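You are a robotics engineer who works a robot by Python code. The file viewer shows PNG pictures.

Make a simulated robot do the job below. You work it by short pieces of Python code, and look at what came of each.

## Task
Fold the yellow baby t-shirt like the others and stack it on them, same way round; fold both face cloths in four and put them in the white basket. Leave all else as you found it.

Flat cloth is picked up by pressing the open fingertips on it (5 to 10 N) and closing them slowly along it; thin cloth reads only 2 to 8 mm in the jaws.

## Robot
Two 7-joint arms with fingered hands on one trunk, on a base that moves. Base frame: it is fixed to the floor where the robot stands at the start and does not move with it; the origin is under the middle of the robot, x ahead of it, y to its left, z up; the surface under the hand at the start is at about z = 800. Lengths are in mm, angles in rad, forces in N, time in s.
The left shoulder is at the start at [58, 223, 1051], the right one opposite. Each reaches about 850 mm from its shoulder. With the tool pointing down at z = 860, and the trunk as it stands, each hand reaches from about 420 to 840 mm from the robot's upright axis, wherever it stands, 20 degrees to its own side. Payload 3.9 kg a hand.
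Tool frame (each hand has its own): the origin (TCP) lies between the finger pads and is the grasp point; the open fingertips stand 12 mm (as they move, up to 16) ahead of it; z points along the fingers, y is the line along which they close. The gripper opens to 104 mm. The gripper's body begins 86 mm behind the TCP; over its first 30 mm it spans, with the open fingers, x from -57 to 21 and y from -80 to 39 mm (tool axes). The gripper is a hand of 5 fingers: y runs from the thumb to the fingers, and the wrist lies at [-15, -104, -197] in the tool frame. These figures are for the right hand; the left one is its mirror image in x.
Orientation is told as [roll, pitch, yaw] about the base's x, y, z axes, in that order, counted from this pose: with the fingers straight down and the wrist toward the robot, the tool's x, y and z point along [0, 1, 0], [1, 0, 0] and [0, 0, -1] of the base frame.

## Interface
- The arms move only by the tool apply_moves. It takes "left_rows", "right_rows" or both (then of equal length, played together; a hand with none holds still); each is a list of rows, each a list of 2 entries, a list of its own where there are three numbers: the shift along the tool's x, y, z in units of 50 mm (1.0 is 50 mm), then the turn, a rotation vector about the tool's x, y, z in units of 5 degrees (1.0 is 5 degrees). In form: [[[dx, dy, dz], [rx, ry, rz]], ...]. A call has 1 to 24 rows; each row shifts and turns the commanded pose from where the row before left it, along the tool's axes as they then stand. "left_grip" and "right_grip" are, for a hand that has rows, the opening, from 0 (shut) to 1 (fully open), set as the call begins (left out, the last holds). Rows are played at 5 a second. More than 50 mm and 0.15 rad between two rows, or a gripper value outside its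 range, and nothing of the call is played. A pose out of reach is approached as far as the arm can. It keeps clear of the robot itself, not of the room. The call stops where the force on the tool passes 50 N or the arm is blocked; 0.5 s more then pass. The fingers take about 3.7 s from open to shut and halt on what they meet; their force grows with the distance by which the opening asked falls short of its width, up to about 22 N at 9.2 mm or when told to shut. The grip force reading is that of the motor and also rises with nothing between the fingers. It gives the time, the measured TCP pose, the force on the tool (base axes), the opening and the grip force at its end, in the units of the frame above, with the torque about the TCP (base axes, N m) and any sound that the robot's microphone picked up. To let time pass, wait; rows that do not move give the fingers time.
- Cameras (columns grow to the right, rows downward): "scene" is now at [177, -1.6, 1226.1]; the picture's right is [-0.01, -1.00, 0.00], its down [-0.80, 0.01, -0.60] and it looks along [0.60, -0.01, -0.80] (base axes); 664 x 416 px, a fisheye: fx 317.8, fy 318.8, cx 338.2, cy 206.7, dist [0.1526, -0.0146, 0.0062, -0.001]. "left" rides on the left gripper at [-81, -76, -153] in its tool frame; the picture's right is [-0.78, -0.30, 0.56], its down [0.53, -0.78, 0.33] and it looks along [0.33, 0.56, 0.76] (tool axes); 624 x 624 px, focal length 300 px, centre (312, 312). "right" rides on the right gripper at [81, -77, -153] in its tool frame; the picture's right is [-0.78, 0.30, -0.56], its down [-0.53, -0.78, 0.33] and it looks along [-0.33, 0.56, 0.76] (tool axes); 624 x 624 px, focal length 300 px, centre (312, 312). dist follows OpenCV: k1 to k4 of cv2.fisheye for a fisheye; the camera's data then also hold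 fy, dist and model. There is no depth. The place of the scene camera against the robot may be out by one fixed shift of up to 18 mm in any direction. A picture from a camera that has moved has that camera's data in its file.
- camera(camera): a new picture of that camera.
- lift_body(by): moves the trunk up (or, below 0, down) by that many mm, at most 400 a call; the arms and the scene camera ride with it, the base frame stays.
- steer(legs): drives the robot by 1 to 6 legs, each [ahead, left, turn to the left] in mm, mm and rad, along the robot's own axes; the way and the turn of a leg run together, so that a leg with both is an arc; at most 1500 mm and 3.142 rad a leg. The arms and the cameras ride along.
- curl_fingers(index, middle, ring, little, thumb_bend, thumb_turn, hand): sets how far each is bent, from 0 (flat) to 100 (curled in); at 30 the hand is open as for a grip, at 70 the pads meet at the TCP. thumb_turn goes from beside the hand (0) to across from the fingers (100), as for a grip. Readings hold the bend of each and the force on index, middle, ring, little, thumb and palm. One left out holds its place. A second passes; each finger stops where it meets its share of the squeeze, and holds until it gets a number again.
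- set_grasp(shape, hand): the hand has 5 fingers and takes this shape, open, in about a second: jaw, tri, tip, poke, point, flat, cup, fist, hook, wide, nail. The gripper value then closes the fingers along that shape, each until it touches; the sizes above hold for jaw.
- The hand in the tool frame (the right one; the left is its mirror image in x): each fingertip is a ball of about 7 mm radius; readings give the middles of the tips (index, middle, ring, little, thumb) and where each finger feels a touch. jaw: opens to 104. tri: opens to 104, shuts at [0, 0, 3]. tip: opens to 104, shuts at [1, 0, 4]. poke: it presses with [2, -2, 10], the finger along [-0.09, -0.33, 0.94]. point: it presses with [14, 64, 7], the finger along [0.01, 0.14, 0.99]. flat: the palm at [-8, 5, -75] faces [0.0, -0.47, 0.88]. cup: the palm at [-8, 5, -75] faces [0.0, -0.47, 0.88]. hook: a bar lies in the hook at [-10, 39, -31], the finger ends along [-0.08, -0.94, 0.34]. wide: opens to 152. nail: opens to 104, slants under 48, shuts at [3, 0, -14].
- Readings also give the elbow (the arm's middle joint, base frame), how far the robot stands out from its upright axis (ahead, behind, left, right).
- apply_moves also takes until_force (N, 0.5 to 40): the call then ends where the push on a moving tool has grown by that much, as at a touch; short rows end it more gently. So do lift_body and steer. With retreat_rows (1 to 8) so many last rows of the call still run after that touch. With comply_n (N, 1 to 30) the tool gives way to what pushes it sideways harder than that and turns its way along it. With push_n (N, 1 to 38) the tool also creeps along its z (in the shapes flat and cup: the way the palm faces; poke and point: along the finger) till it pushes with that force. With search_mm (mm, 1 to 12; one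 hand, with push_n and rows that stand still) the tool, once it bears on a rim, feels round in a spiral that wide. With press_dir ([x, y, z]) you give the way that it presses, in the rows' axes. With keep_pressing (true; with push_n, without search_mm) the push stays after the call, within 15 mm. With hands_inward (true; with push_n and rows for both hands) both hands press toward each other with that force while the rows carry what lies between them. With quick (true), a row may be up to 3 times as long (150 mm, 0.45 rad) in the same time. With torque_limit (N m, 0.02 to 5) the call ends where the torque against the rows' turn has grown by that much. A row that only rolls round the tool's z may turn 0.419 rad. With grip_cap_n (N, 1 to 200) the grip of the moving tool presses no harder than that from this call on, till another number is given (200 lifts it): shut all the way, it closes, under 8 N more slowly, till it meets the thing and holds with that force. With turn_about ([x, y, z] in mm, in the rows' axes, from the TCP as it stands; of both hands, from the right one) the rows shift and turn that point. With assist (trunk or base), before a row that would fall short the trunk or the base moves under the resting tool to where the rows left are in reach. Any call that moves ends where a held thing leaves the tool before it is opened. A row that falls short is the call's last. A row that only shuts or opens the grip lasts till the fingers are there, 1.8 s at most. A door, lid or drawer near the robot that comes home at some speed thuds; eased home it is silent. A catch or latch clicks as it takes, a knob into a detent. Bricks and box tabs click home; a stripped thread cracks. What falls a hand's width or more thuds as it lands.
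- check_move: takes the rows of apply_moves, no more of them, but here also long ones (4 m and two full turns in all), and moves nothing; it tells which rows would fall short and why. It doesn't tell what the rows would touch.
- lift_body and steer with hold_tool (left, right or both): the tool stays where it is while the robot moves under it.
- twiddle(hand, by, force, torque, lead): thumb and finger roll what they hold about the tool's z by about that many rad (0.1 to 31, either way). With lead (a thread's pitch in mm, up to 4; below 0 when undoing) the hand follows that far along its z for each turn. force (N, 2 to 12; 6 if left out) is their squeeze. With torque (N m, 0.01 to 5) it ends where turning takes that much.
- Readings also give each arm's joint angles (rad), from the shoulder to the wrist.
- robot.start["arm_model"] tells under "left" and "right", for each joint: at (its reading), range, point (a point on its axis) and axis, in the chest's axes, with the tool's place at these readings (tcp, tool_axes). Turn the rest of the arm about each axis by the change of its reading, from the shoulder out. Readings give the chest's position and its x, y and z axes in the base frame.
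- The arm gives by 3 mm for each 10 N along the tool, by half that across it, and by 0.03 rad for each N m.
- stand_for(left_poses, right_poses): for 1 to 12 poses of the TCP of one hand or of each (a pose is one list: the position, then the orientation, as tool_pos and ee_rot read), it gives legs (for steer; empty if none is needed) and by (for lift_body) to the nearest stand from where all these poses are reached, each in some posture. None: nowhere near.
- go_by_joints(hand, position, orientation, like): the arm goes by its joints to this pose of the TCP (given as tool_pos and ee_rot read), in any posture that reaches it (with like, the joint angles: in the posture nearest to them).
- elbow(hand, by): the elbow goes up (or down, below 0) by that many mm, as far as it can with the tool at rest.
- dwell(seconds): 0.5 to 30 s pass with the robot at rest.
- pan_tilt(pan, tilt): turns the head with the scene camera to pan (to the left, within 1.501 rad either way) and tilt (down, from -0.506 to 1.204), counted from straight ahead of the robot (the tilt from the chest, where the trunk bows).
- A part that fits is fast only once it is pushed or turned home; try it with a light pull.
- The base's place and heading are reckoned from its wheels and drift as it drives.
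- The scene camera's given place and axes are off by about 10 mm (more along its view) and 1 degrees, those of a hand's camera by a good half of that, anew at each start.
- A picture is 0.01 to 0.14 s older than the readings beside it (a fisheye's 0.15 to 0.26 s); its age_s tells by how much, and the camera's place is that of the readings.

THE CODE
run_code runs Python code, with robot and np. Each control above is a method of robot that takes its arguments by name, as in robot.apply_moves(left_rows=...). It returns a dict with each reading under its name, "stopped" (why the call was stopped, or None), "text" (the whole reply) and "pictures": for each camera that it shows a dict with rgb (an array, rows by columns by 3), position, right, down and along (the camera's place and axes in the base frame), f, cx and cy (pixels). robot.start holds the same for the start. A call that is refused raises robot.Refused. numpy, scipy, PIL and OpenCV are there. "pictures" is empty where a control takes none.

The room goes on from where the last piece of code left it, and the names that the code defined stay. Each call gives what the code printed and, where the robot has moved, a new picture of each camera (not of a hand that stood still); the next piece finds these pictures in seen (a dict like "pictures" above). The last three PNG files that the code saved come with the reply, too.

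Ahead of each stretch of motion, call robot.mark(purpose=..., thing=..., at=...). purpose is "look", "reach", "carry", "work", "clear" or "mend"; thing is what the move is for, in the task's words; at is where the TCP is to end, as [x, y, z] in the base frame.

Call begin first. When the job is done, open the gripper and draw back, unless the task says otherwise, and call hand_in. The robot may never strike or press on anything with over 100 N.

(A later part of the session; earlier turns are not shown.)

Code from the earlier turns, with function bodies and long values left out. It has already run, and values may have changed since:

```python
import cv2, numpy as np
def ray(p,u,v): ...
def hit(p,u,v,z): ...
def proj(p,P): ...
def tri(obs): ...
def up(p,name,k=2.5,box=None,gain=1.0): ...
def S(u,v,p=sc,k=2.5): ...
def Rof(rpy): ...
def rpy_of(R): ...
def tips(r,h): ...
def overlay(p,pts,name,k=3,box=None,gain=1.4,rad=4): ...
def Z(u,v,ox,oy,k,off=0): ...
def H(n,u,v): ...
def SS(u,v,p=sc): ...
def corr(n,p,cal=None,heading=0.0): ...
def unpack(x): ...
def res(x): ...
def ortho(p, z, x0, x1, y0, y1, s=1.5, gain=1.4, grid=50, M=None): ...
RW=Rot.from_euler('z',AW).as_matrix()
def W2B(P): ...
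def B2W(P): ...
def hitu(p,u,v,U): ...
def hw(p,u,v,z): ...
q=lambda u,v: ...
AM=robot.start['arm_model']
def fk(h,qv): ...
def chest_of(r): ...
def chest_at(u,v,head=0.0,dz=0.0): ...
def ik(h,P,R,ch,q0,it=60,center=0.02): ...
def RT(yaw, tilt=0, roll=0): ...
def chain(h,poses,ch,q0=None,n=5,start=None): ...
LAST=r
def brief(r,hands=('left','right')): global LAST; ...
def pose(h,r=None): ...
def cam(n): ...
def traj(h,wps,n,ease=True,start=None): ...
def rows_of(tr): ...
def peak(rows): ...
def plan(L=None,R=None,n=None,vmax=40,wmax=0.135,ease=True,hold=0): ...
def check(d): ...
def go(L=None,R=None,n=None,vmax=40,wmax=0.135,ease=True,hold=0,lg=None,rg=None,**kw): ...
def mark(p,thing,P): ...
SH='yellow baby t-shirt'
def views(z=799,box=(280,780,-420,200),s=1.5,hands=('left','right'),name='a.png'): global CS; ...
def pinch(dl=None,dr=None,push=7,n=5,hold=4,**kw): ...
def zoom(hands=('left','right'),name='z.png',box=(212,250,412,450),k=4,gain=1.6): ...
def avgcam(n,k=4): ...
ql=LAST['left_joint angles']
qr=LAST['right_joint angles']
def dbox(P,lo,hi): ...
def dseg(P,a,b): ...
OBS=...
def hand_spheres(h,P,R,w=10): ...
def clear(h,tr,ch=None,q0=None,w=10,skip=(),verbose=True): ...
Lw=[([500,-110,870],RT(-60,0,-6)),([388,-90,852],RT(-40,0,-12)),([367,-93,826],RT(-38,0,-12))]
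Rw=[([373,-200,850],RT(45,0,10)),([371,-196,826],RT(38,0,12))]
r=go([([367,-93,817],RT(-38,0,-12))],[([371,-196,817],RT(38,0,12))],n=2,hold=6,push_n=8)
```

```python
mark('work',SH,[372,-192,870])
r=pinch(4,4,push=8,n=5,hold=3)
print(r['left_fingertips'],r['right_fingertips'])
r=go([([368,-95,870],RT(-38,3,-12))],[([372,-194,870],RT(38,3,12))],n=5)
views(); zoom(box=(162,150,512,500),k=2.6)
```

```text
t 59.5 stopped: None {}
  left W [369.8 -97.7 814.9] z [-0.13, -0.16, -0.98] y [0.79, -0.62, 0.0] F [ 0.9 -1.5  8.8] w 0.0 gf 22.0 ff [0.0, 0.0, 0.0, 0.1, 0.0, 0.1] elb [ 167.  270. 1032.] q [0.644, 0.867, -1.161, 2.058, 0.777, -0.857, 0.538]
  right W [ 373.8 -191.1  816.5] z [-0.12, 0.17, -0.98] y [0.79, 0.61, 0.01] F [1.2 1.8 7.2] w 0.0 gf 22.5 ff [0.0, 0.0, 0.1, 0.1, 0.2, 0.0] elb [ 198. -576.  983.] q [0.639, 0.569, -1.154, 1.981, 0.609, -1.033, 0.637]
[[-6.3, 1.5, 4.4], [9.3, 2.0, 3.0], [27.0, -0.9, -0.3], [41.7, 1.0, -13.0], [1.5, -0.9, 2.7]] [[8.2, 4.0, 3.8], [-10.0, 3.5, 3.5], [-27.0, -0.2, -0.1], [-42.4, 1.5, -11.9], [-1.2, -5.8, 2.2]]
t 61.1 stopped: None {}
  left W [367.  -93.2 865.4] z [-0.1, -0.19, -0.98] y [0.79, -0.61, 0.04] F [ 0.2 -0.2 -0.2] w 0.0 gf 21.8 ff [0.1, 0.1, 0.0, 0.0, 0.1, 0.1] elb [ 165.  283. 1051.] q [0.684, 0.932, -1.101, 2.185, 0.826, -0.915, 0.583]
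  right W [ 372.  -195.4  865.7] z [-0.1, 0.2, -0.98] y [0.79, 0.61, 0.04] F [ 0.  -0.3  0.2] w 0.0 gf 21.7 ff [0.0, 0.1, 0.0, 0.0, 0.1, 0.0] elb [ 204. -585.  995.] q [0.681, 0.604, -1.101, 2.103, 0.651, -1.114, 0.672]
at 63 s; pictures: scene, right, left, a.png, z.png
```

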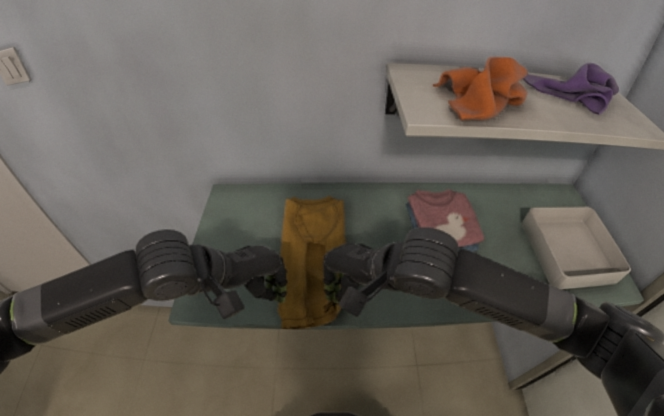

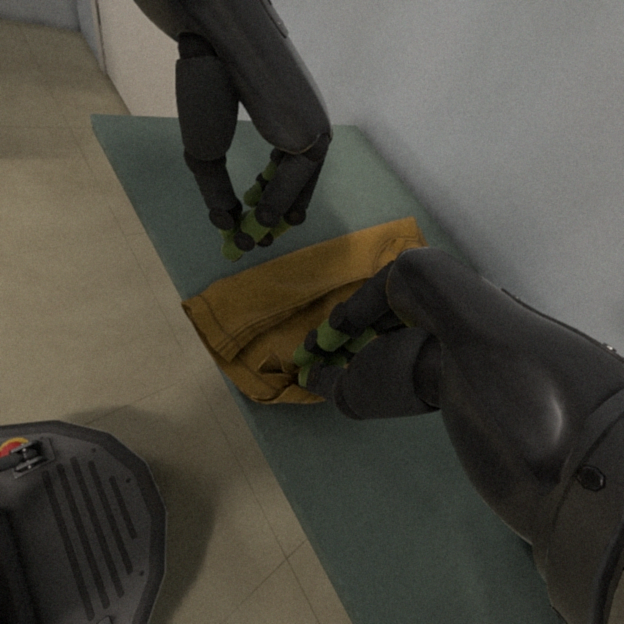

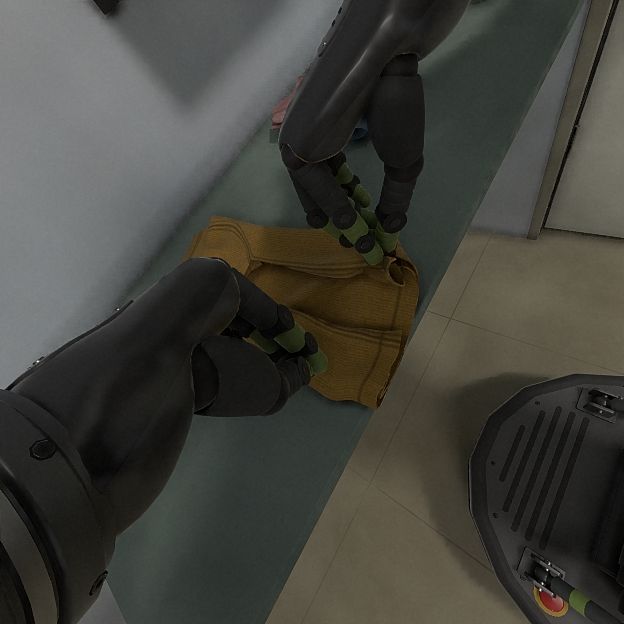

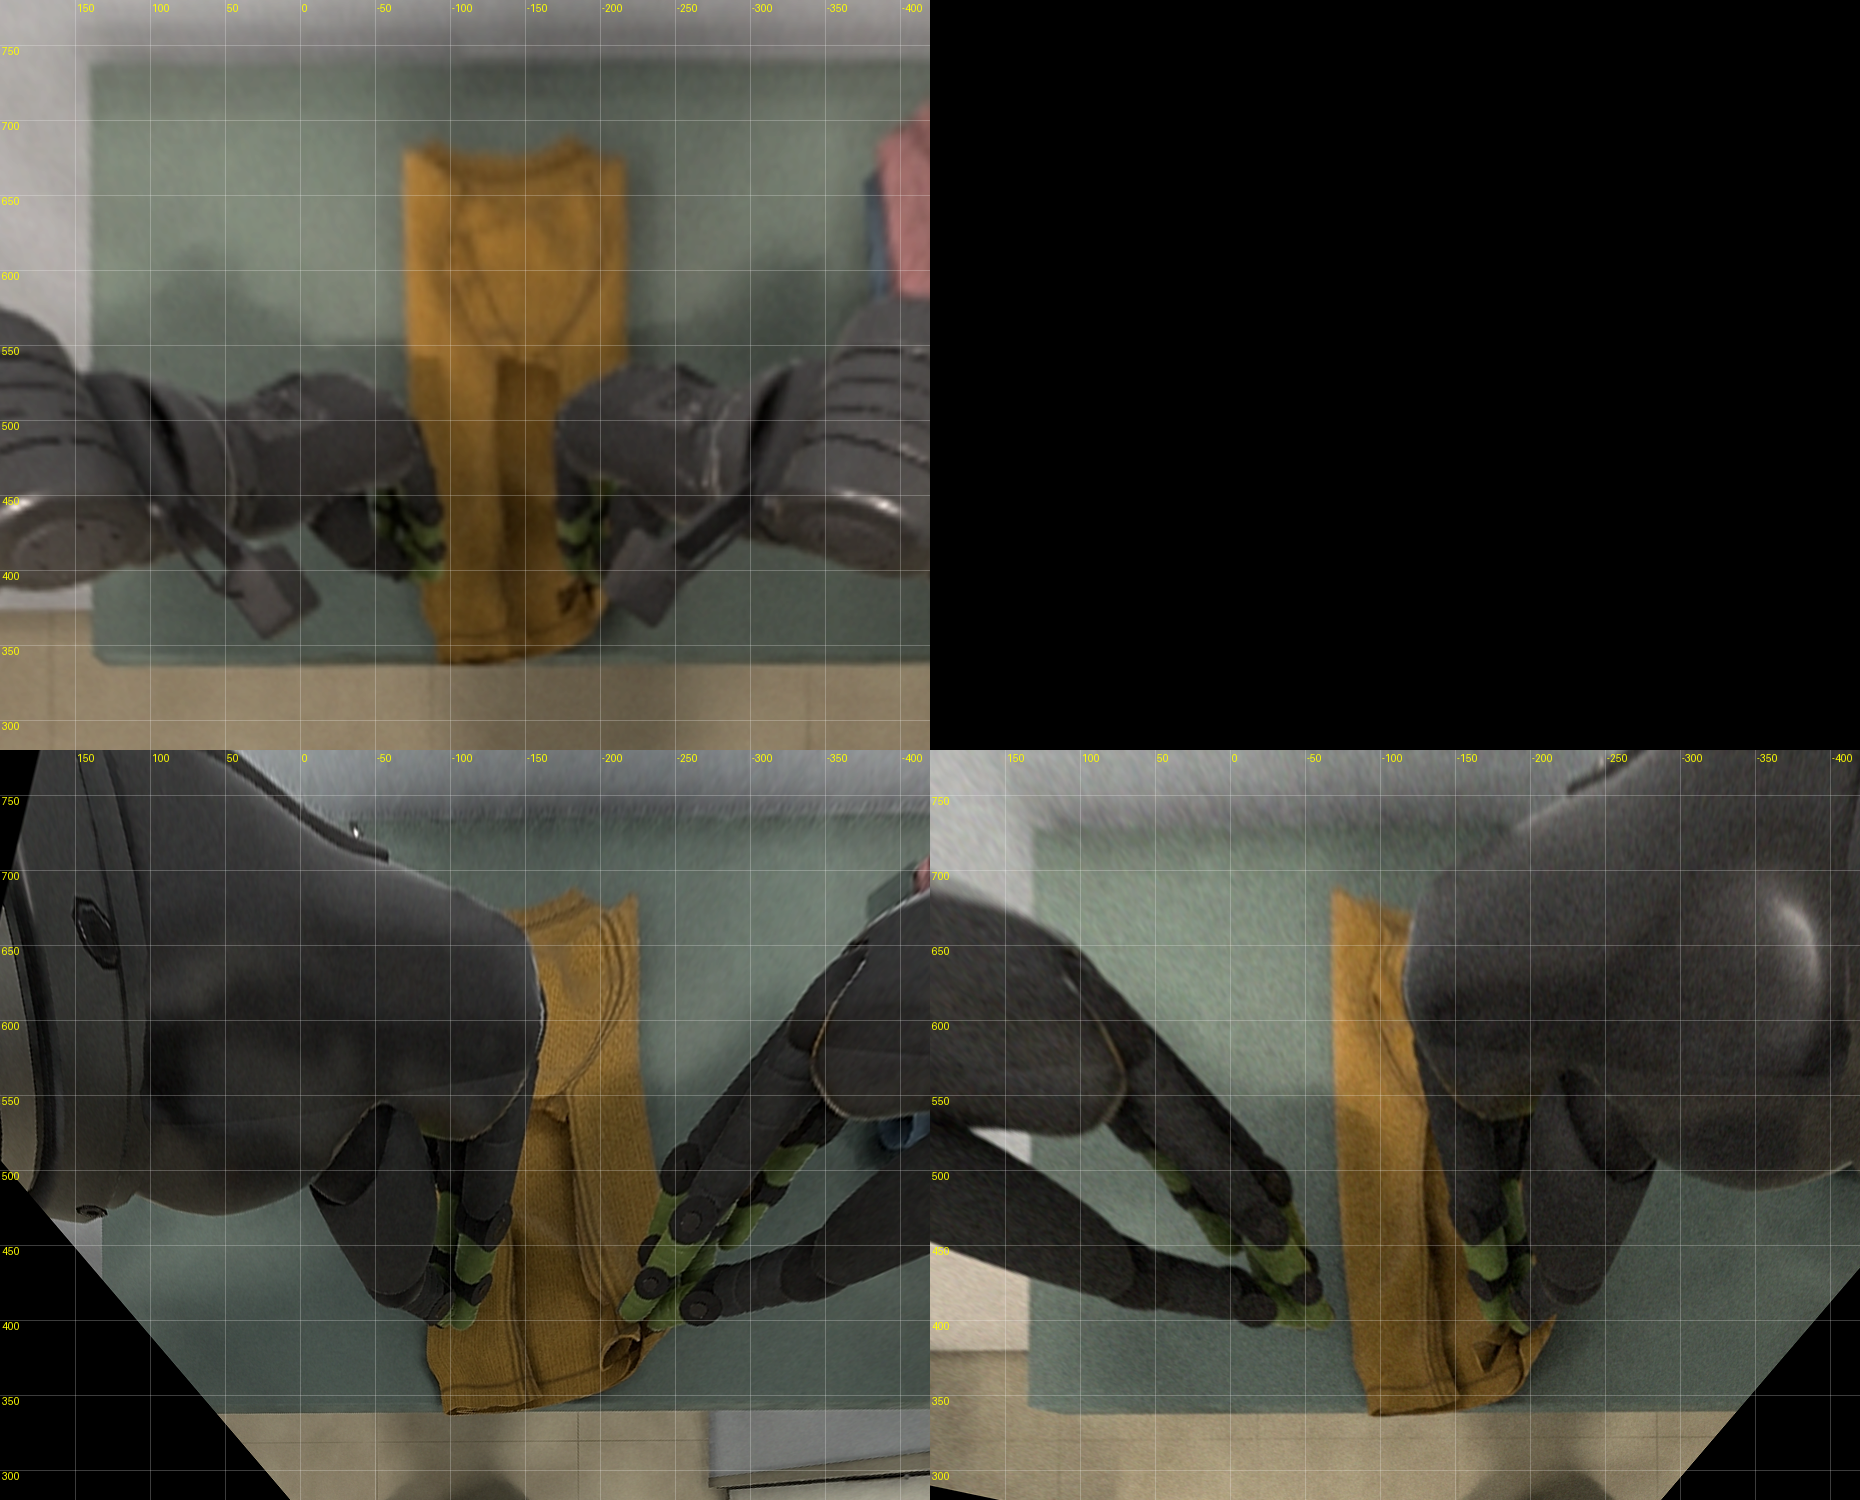

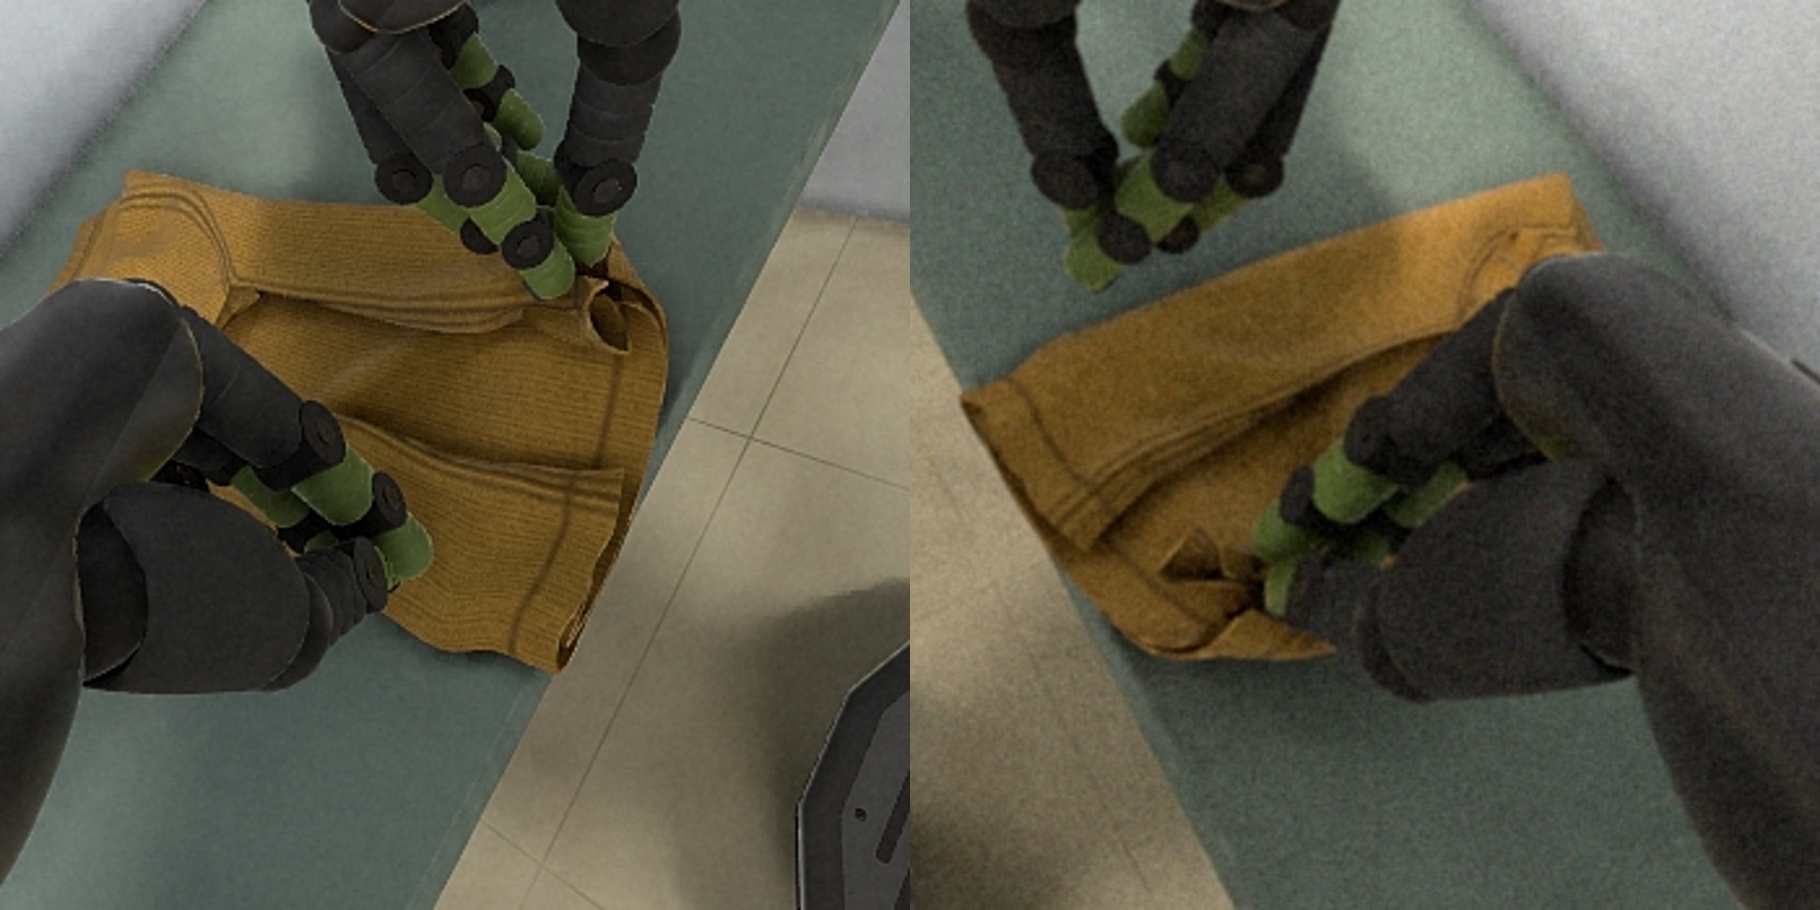

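```python
mark('mend',SH,[412,-192,817])
r=go([([395,-97,845],RT(-38,0,-12))],[([377,-196,823],RT(38,0,12))],n=5)
r=go([([410,-97,838],RT(-38,0,-12)),([414,-97,826],RT(-38,0,-12))],[([378,-196,826],RT(38,0,12),1),([385,-196,848],RT(38,0,12),1.7),([410,-194,846],RT(38,0,12),2.3),([414,-193,826],RT(38,0,12),3)],n=10,lg=22,rg=22,ease=False)
views(); zoom(box=(162,150,512,500),k=2.6)
```

```text
t 64.8 stopped: None {}
  left W [395.6 -97.8 845.5] z [-0.13, -0.17, -0.98] y [0.79, -0.62, 0.0] F [0.1 0.1 0.1] w 0.0 gf 22.2 ff [0.0, 0.0, 0.0, 0.0, 0.1, 0.0] elb [ 184.  266. 1042.] q [0.726, 0.853, -1.126, 2.039, 0.887, -0.913, 0.497]
  right W [ 376.9 -195.7  822.7] z [-0.12, 0.17, -0.98] y [0.79, 0.61, 0.0] F [-0.1 -0.3  0.6] w 0.0 gf 22.1 ff [0.0, 0.0, 0.1, 0.0, 0.0, 0.1] elb [ 200. -578.  985.] q [0.644, 0.576, -1.138, 1.993, 0.627, -1.052, 0.627]
t 67.5 stopped: None {}
  left W [413.9 -96.6 825.6] z [-0.13, -0.16, -0.98] y [0.79, -0.62, 0.0] F [ 0.6  0.2 -0.1] w 21.1 gf 0.1 ff [0.0, 0.0, 0.0, 0.0, 0.1, 0.0] elb [ 189.  257. 1036.] q [0.726, 0.813, -1.14, 1.937, 0.904, -0.874, 0.435]
  right W [ 415.  -193.2  825.3] z [-0.13, 0.15, -0.98] y [0.79, 0.61, -0.01] F [-0.1  0.   0.4] w 21.1 gf 0.1 ff [0.0, 0.0, 0.0, 0.0, 0.0, 0.0] elb [ 221. -565.  995.] q [0.723, 0.531, -1.134, 1.862, 0.721, -1.035, 0.557]
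at 67 s; pictures: scene, right, left, a.png, z.png
```

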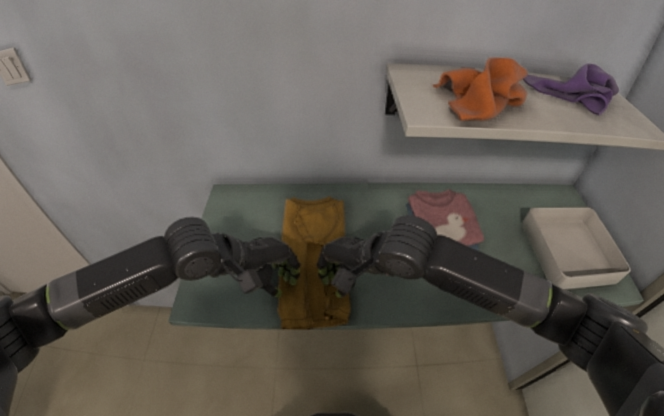

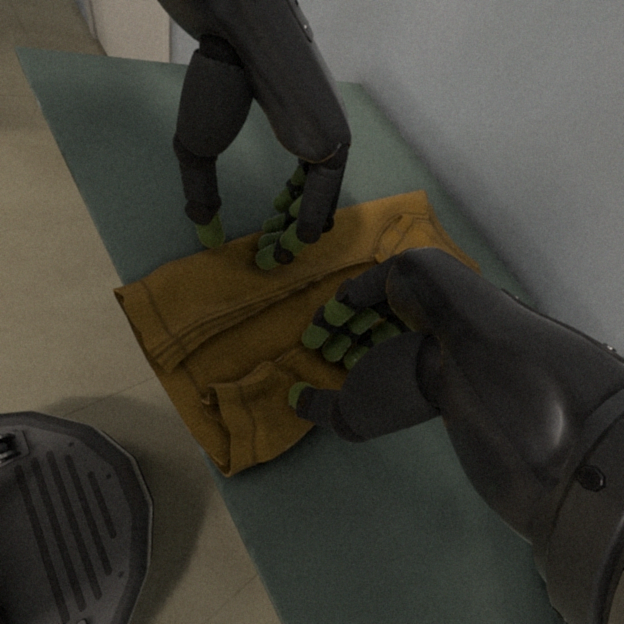

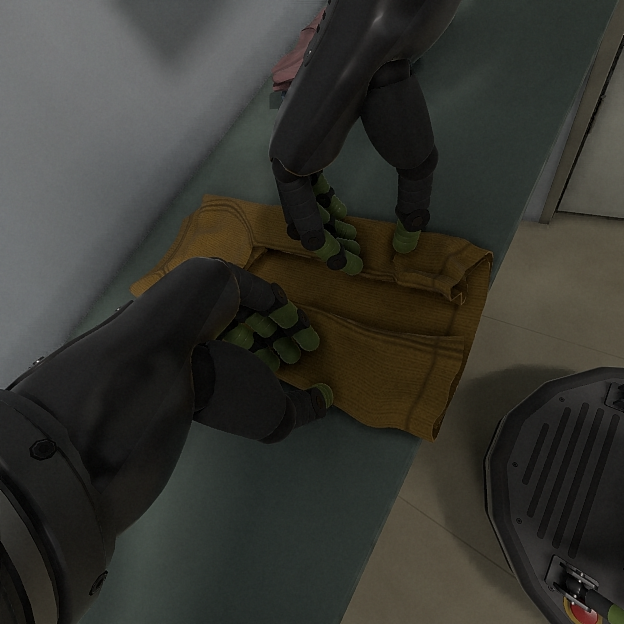

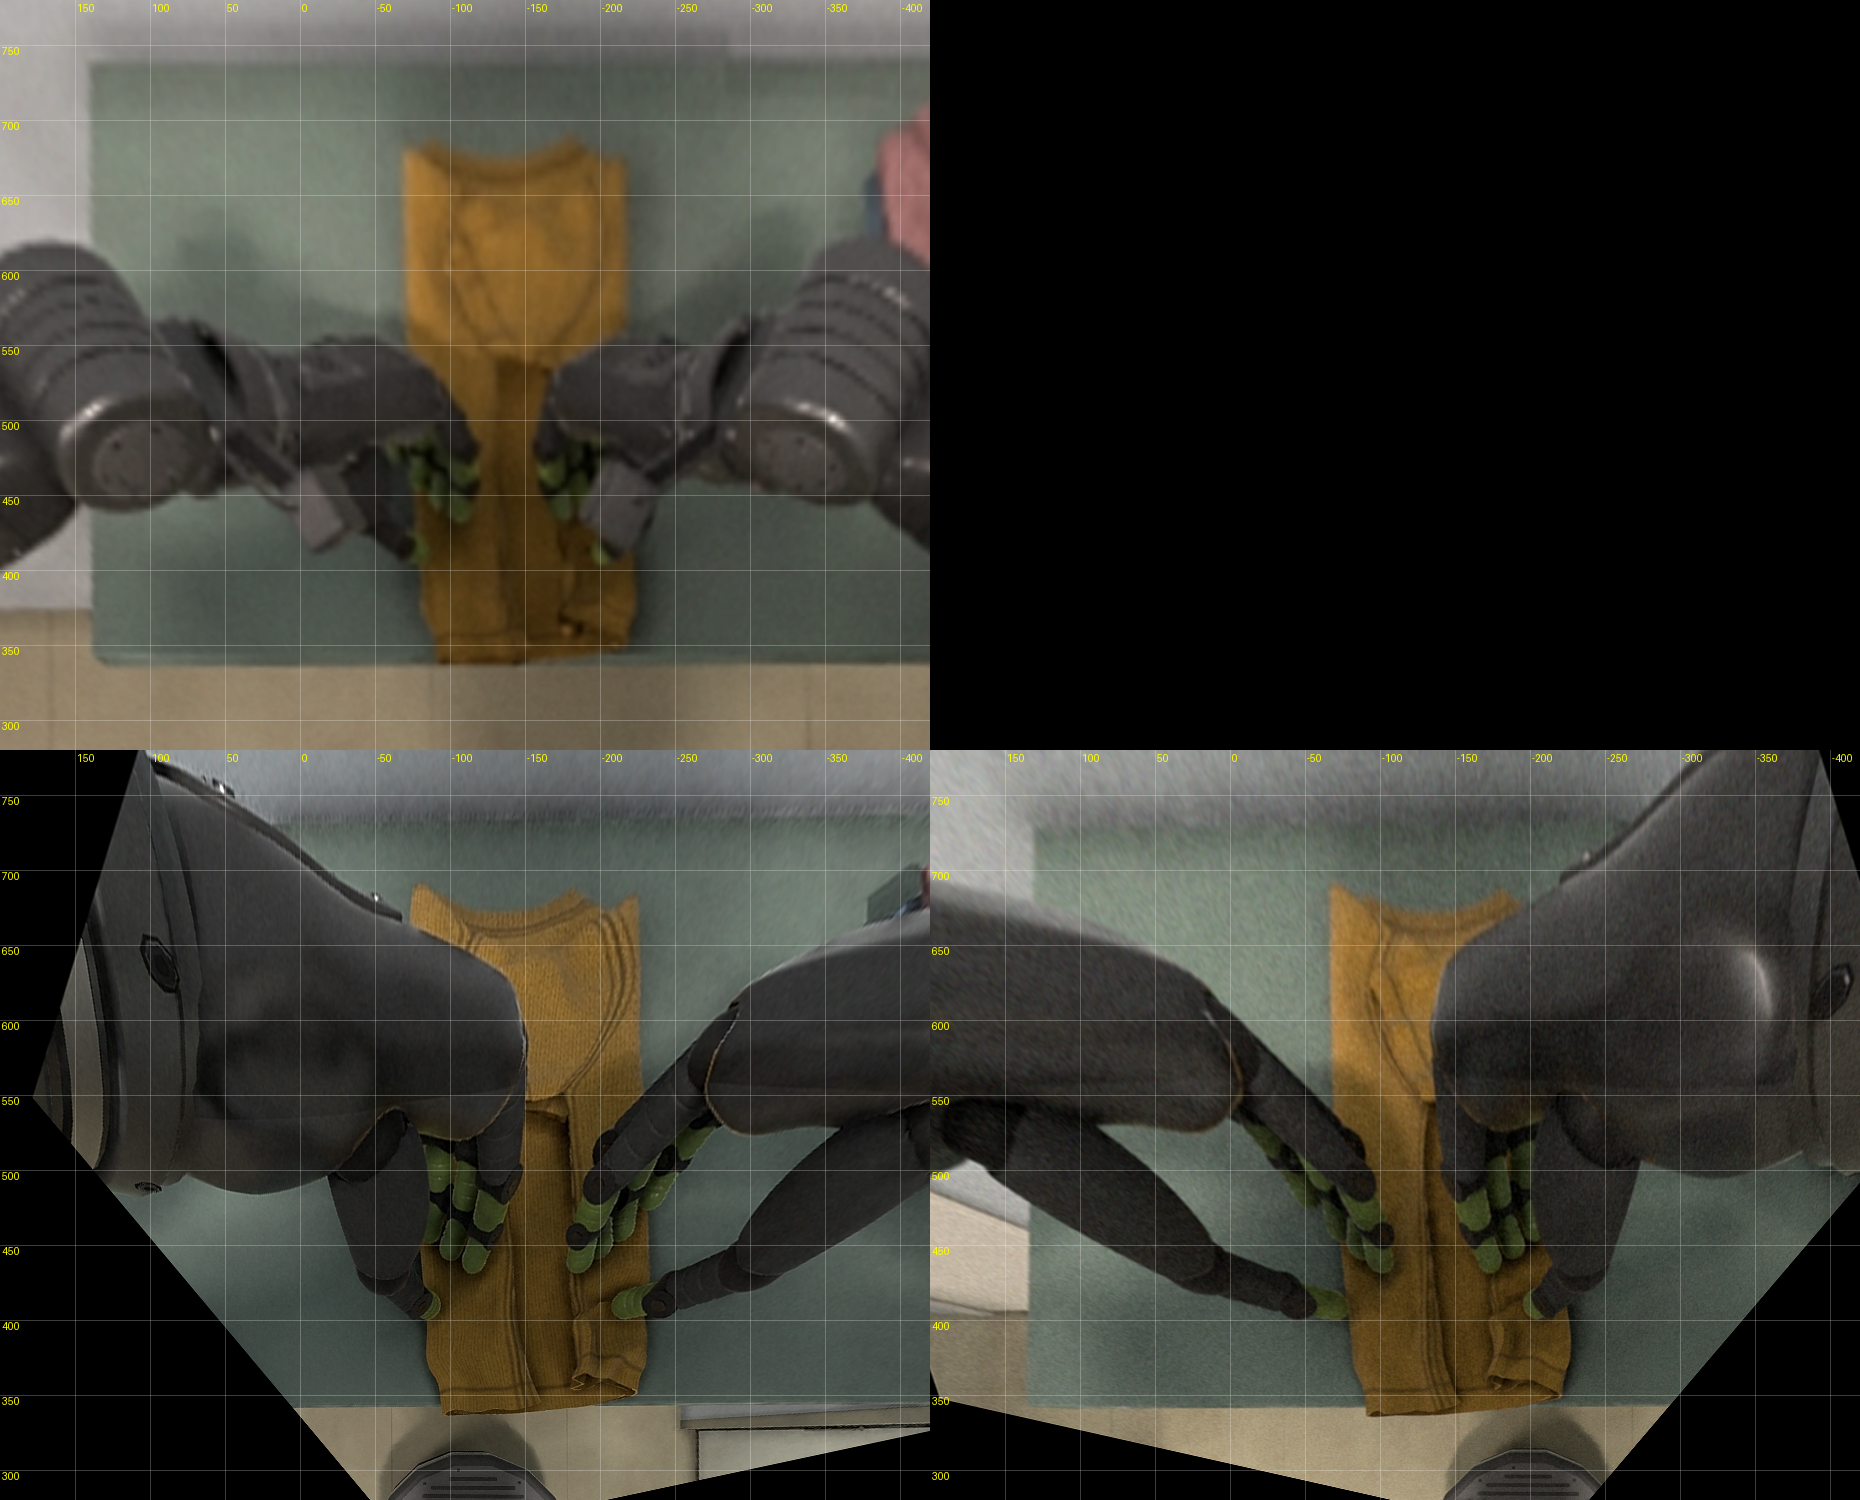

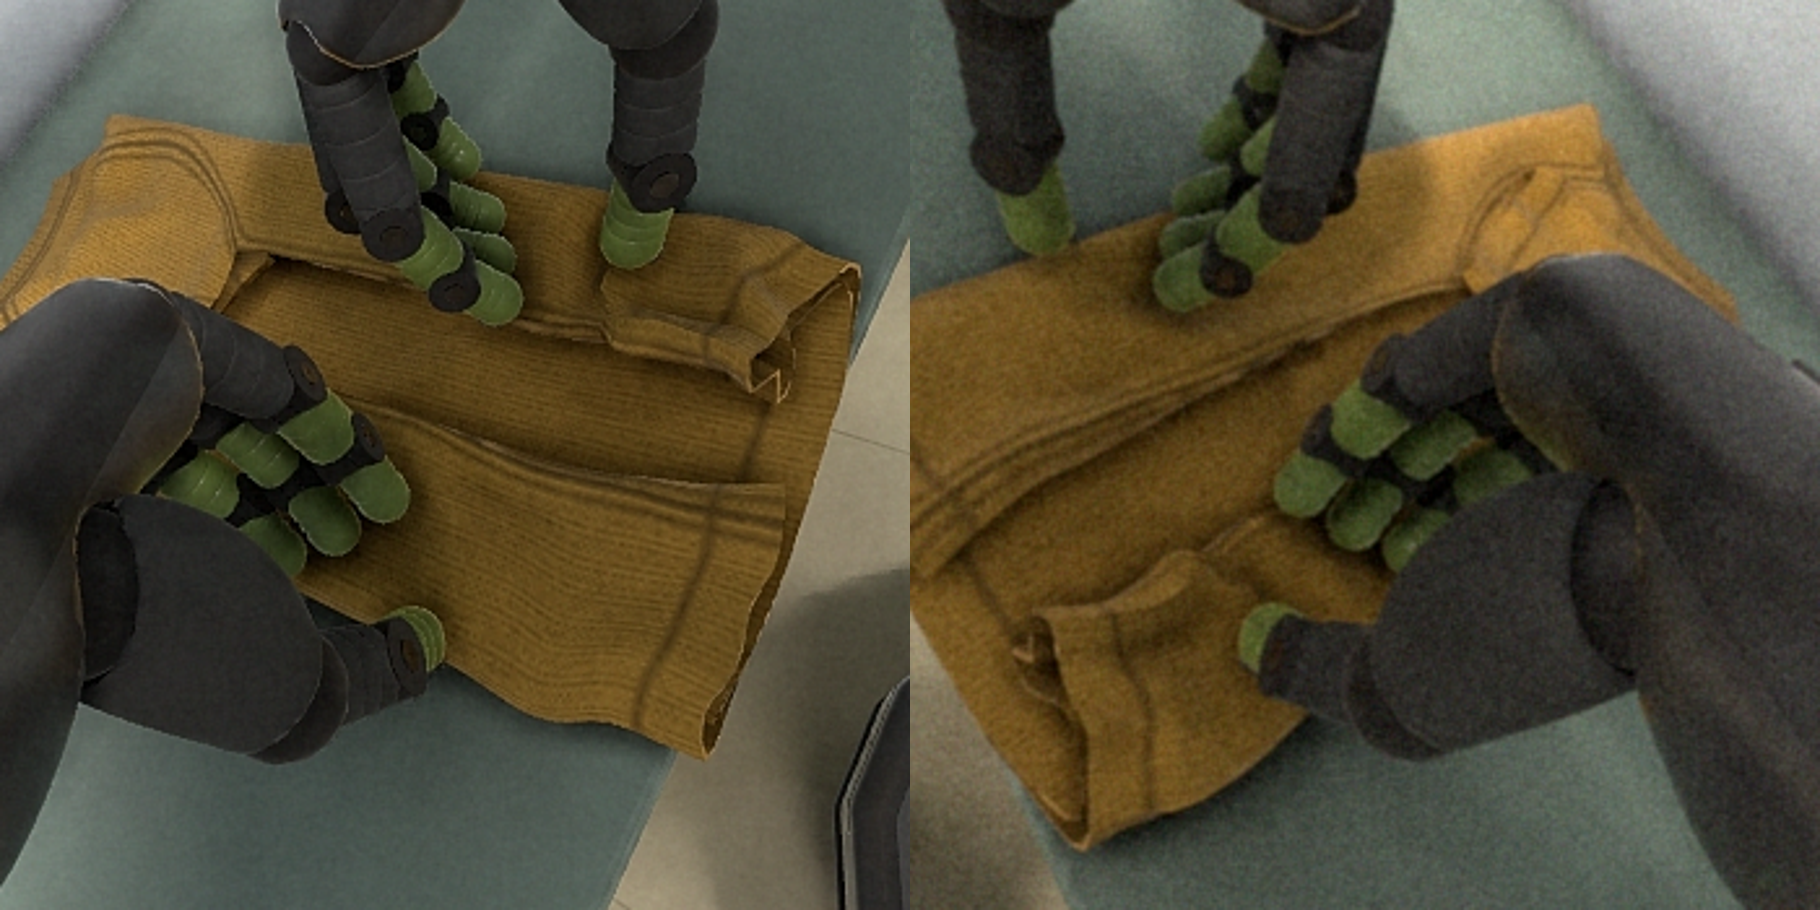

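```python
mark('mend',SH,[366,-196,817])
r=go([([414,-99,818],RT(-38,0,-12))],[([415,-196,818],RT(38,0,12))],n=2,hold=4,push_n=4)
zl,zr=pose('left')[0][2],pose('right')[0][2]
r=go([([370,-97,zl],RT(-38,0,-12))],[([367,-196,zr],RT(38,0,12))],n=8,push_n=4)
views(); zoom(box=(162,150,612,600),k=2)
```

```text
t 69.2 stopped: None {}
  left W [414.  -99.5 816.4] z [-0.12, -0.16, -0.98] y [0.79, -0.62, 0.0] F [-0.3  0.4  3.8] w 21.8 gf 0.0 ff [0.0, 0.0, 0.0, 0.1, 0.0, 0.0] elb [ 188.  253. 1031.] q [0.712, 0.799, -1.145, 1.916, 0.881, -0.857, 0.431]
  right W [ 414.  -194.7  817.3] z [-0.12, 0.17, -0.98] y [0.79, 0.61, 0.0] F [ 0.2 -0.7  4.1] w 19.8 gf 0.0 ff [0.0, 0.0, 0.1, 0.1, 0.0, 0.0] elb [ 216. -567.  991.] q [0.702, 0.539, -1.134, 1.854, 0.712, -0.998, 0.545]
t 71.4 stopped: None {}
  left W [370.4 -97.2 817. ] z [-0.13, -0.17, -0.98] y [0.79, -0.62, 0.0] F [ 1.1 -0.2  2.2] w 22.1 gf 0.1 ff [0.1, 0.1, 0.1, 0.0, 0.0, 0.1] elb [ 165.  269. 1030.] q [0.628, 0.864, -1.136, 2.059, 0.785, -0.867, 0.525]
  right W [ 366.7 -197.1  817.6] z [-0.13, 0.17, -0.98] y [0.79, 0.61, 0.0] F [ 0.5 -0.5  2.9] w 19.8 gf 0.0 ff [0.0, 0.0, 0.0, 0.0, 0.1, 0.0] elb [ 192. -581.  983.] q [0.62, 0.586, -1.143, 2.009, 0.606, -1.047, 0.635]
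at 72 s; pictures: scene, right, left, a.png, z.png
```

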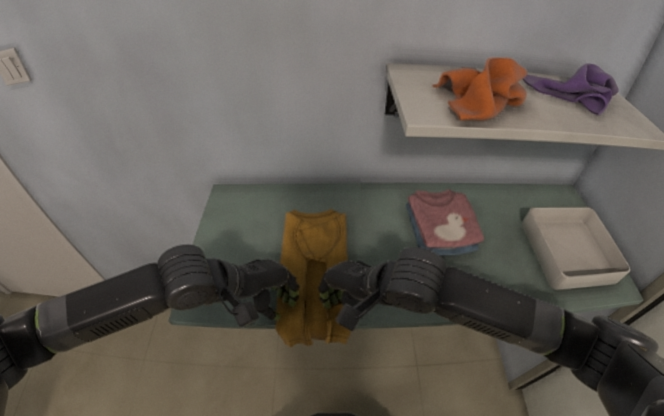

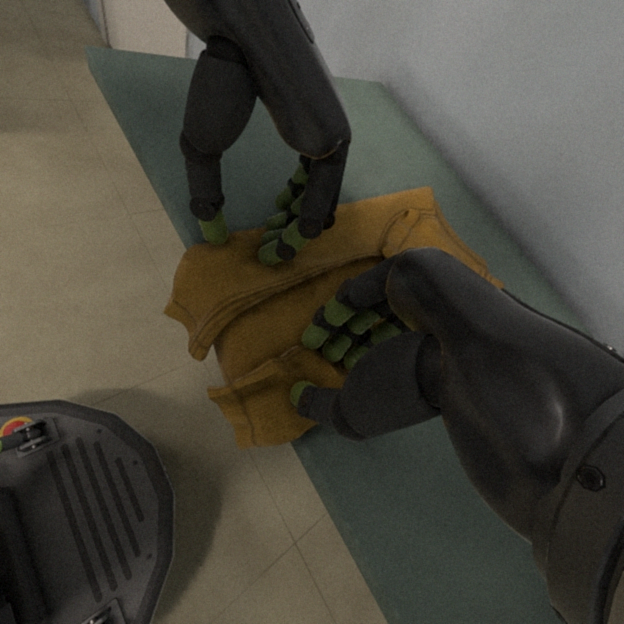

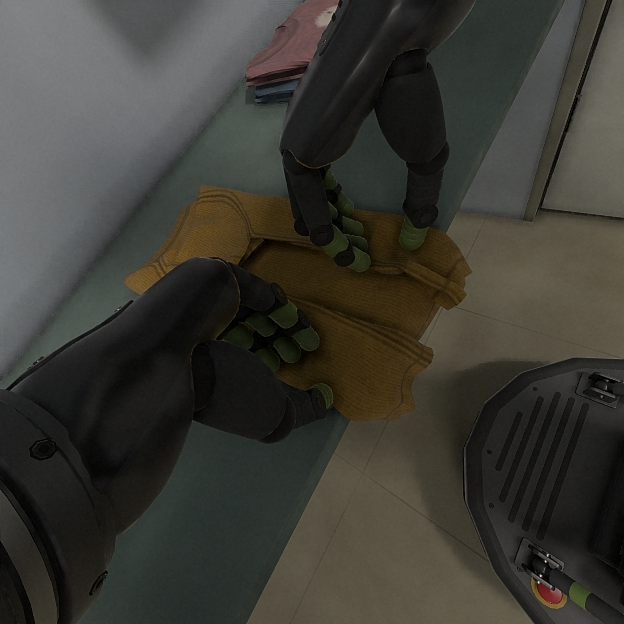

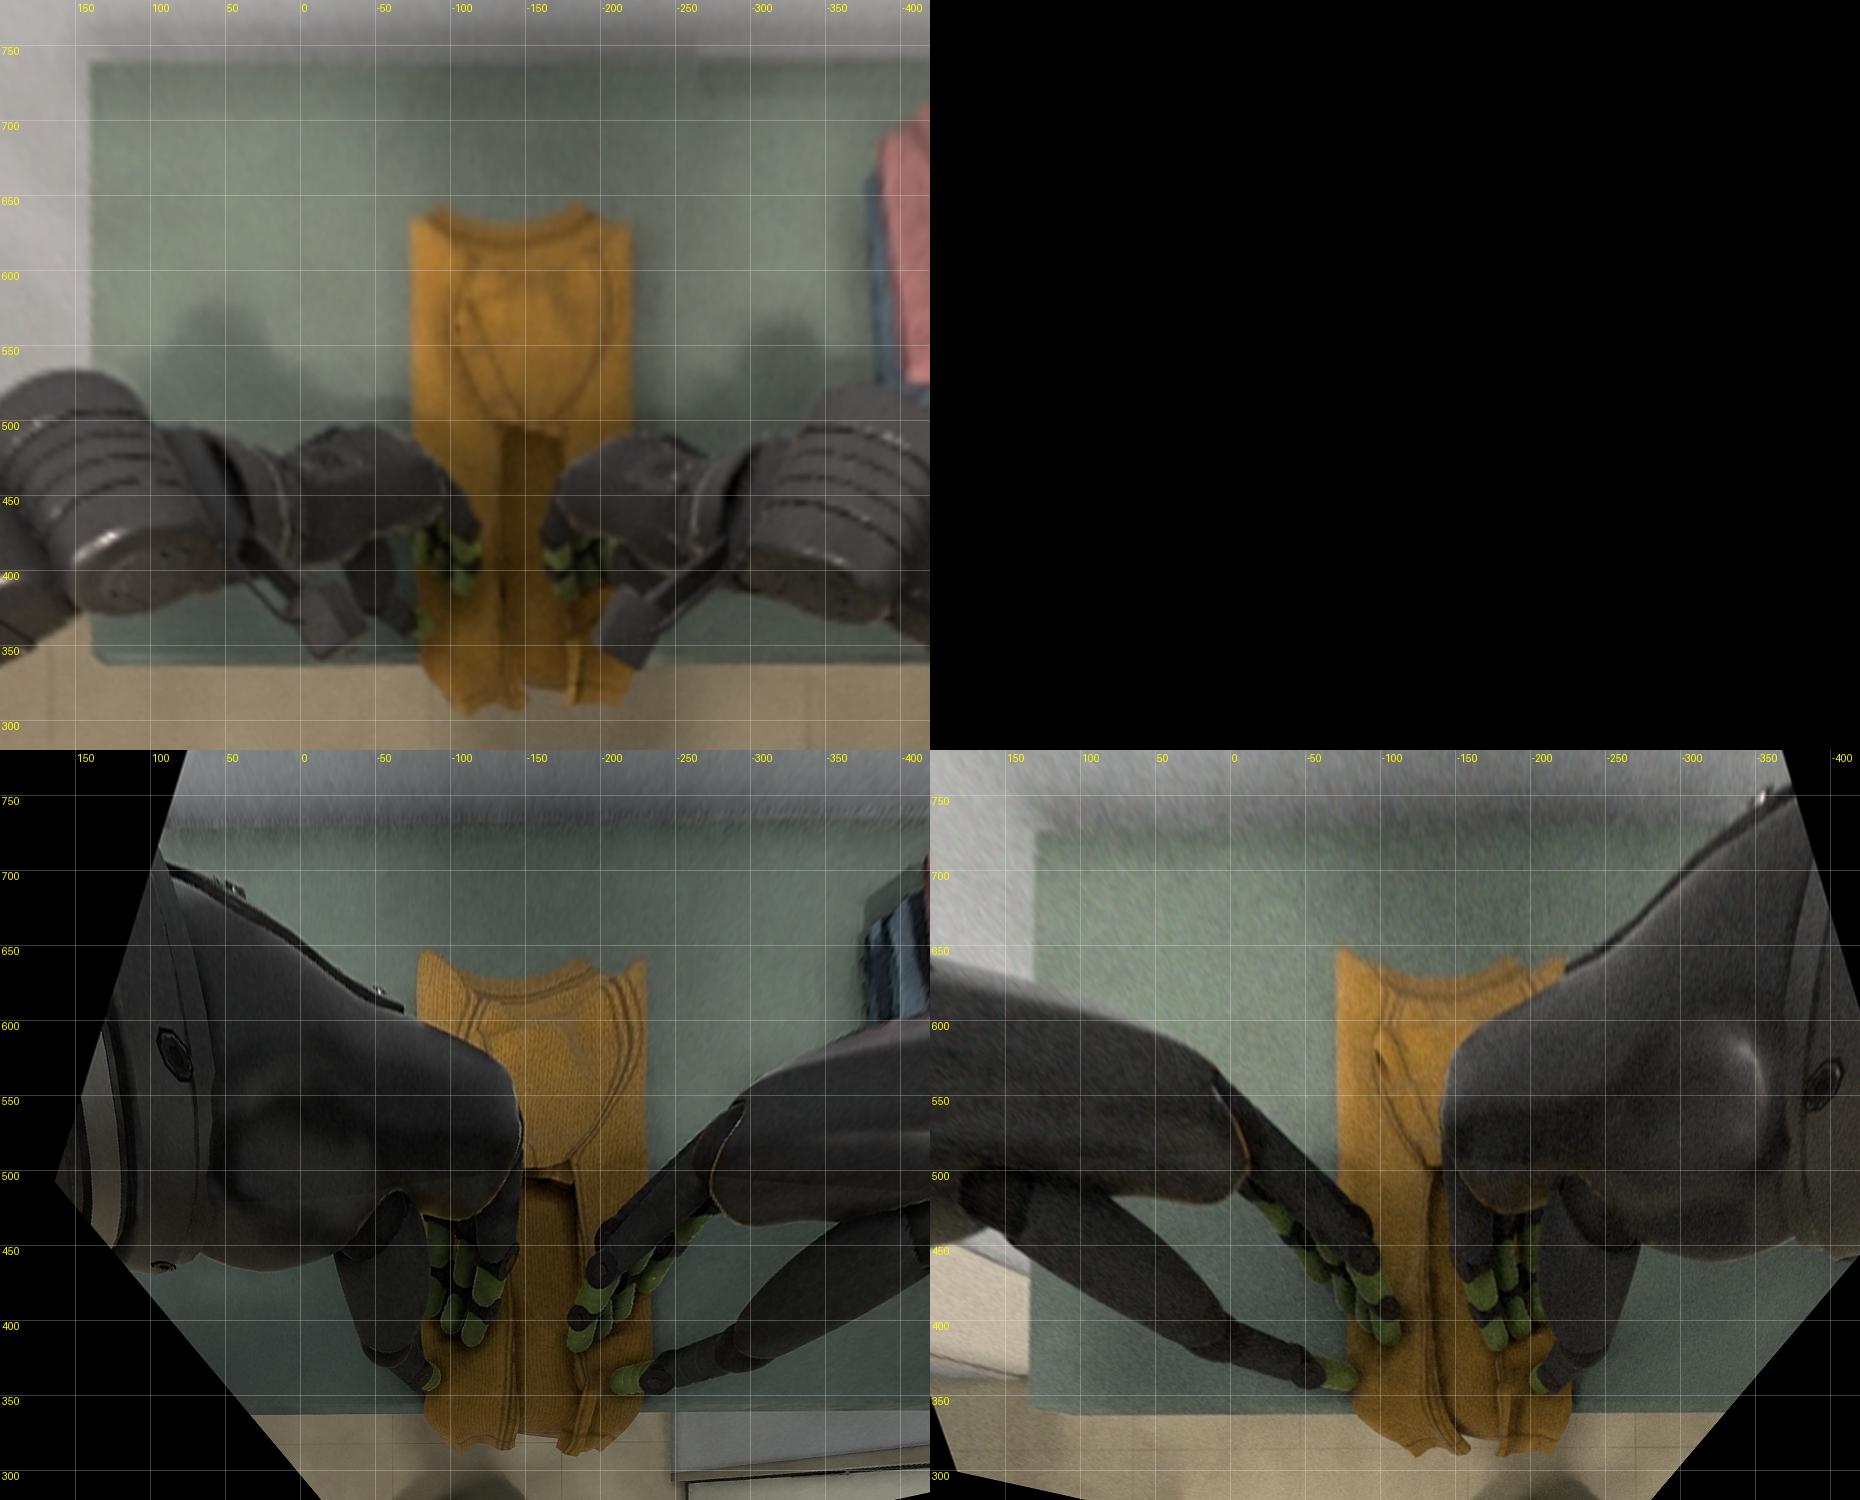

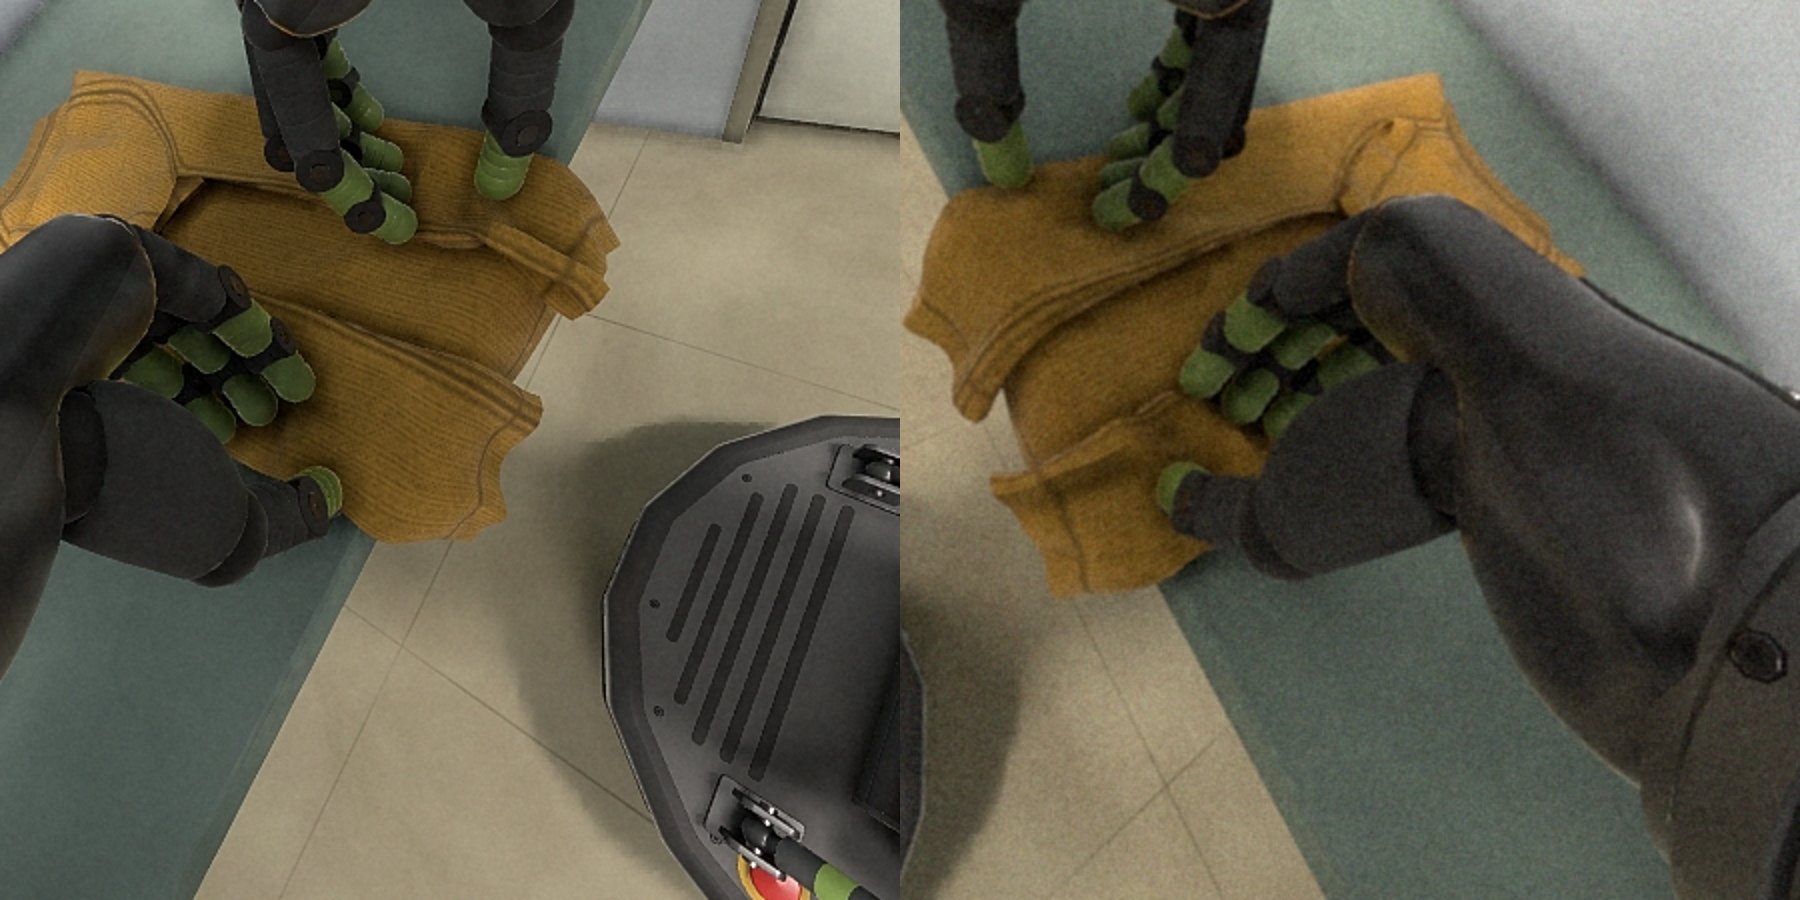

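```python
l_,r_=CS['left'],CS['right']
for n,(a,b) in dict(Lout=((415.5,408),(164.5,311)),Lin=((432.5,352.5),(199.5,360)),Rin=((466,297),(208.5,390)),Rin2=((451,309),(208.5,390)),Rout=((472,271.5),(238.5,446.5))).items():
    X,e=tri([(l_,*a),(r_,*b)]); print(n,B2W(X),np.round(e,1))
# counter front edge
for u,v in [(247,622),(347,423),(461,205)]: print('L edge',hw(l_,u,v,800),hw(l_,u,v,780))
for u,v in [(384,622),(293,445),(88,62)]: print('R edge',hw(r_,u,v,800),hw(r_,u,v,780))
overlay(cam('scene'),[],'a.png',k=8,box=(240,270,400,360),gain=1.8)
```

```text
Lout [ 311.6 -110.1  771.9] [0.3 0.3]
Lin [ 318.5 -151.1  765.8] [0.9 0.9]
Rin [ 308.1 -179.4  806.2] [0.9 0.9]
Rin2 [ 313.5 -176.6  789. ] [1.5 1.5]
Rout [ 315.2 -214.8  777.4] [0.1 0.1]
L edge [336.1  31.6 800. ] [342.2  44.6 780. ]
L edge [337.8 -80.1 800. ] [344.1 -79.3 780. ]
L edge [ 337.6 -251.7  800. ] [ 343.8 -269.5  780. ]
R edge [ 336.7 -327.8  800. ] [ 343. -341.  780.]
R edge [ 338.4 -230.   800. ] [ 345.  -232.5  780. ]
R edge [338.4 110.6 800. ] [344.9 145.4 780. ]
at 72 s; pictures: a.png
```

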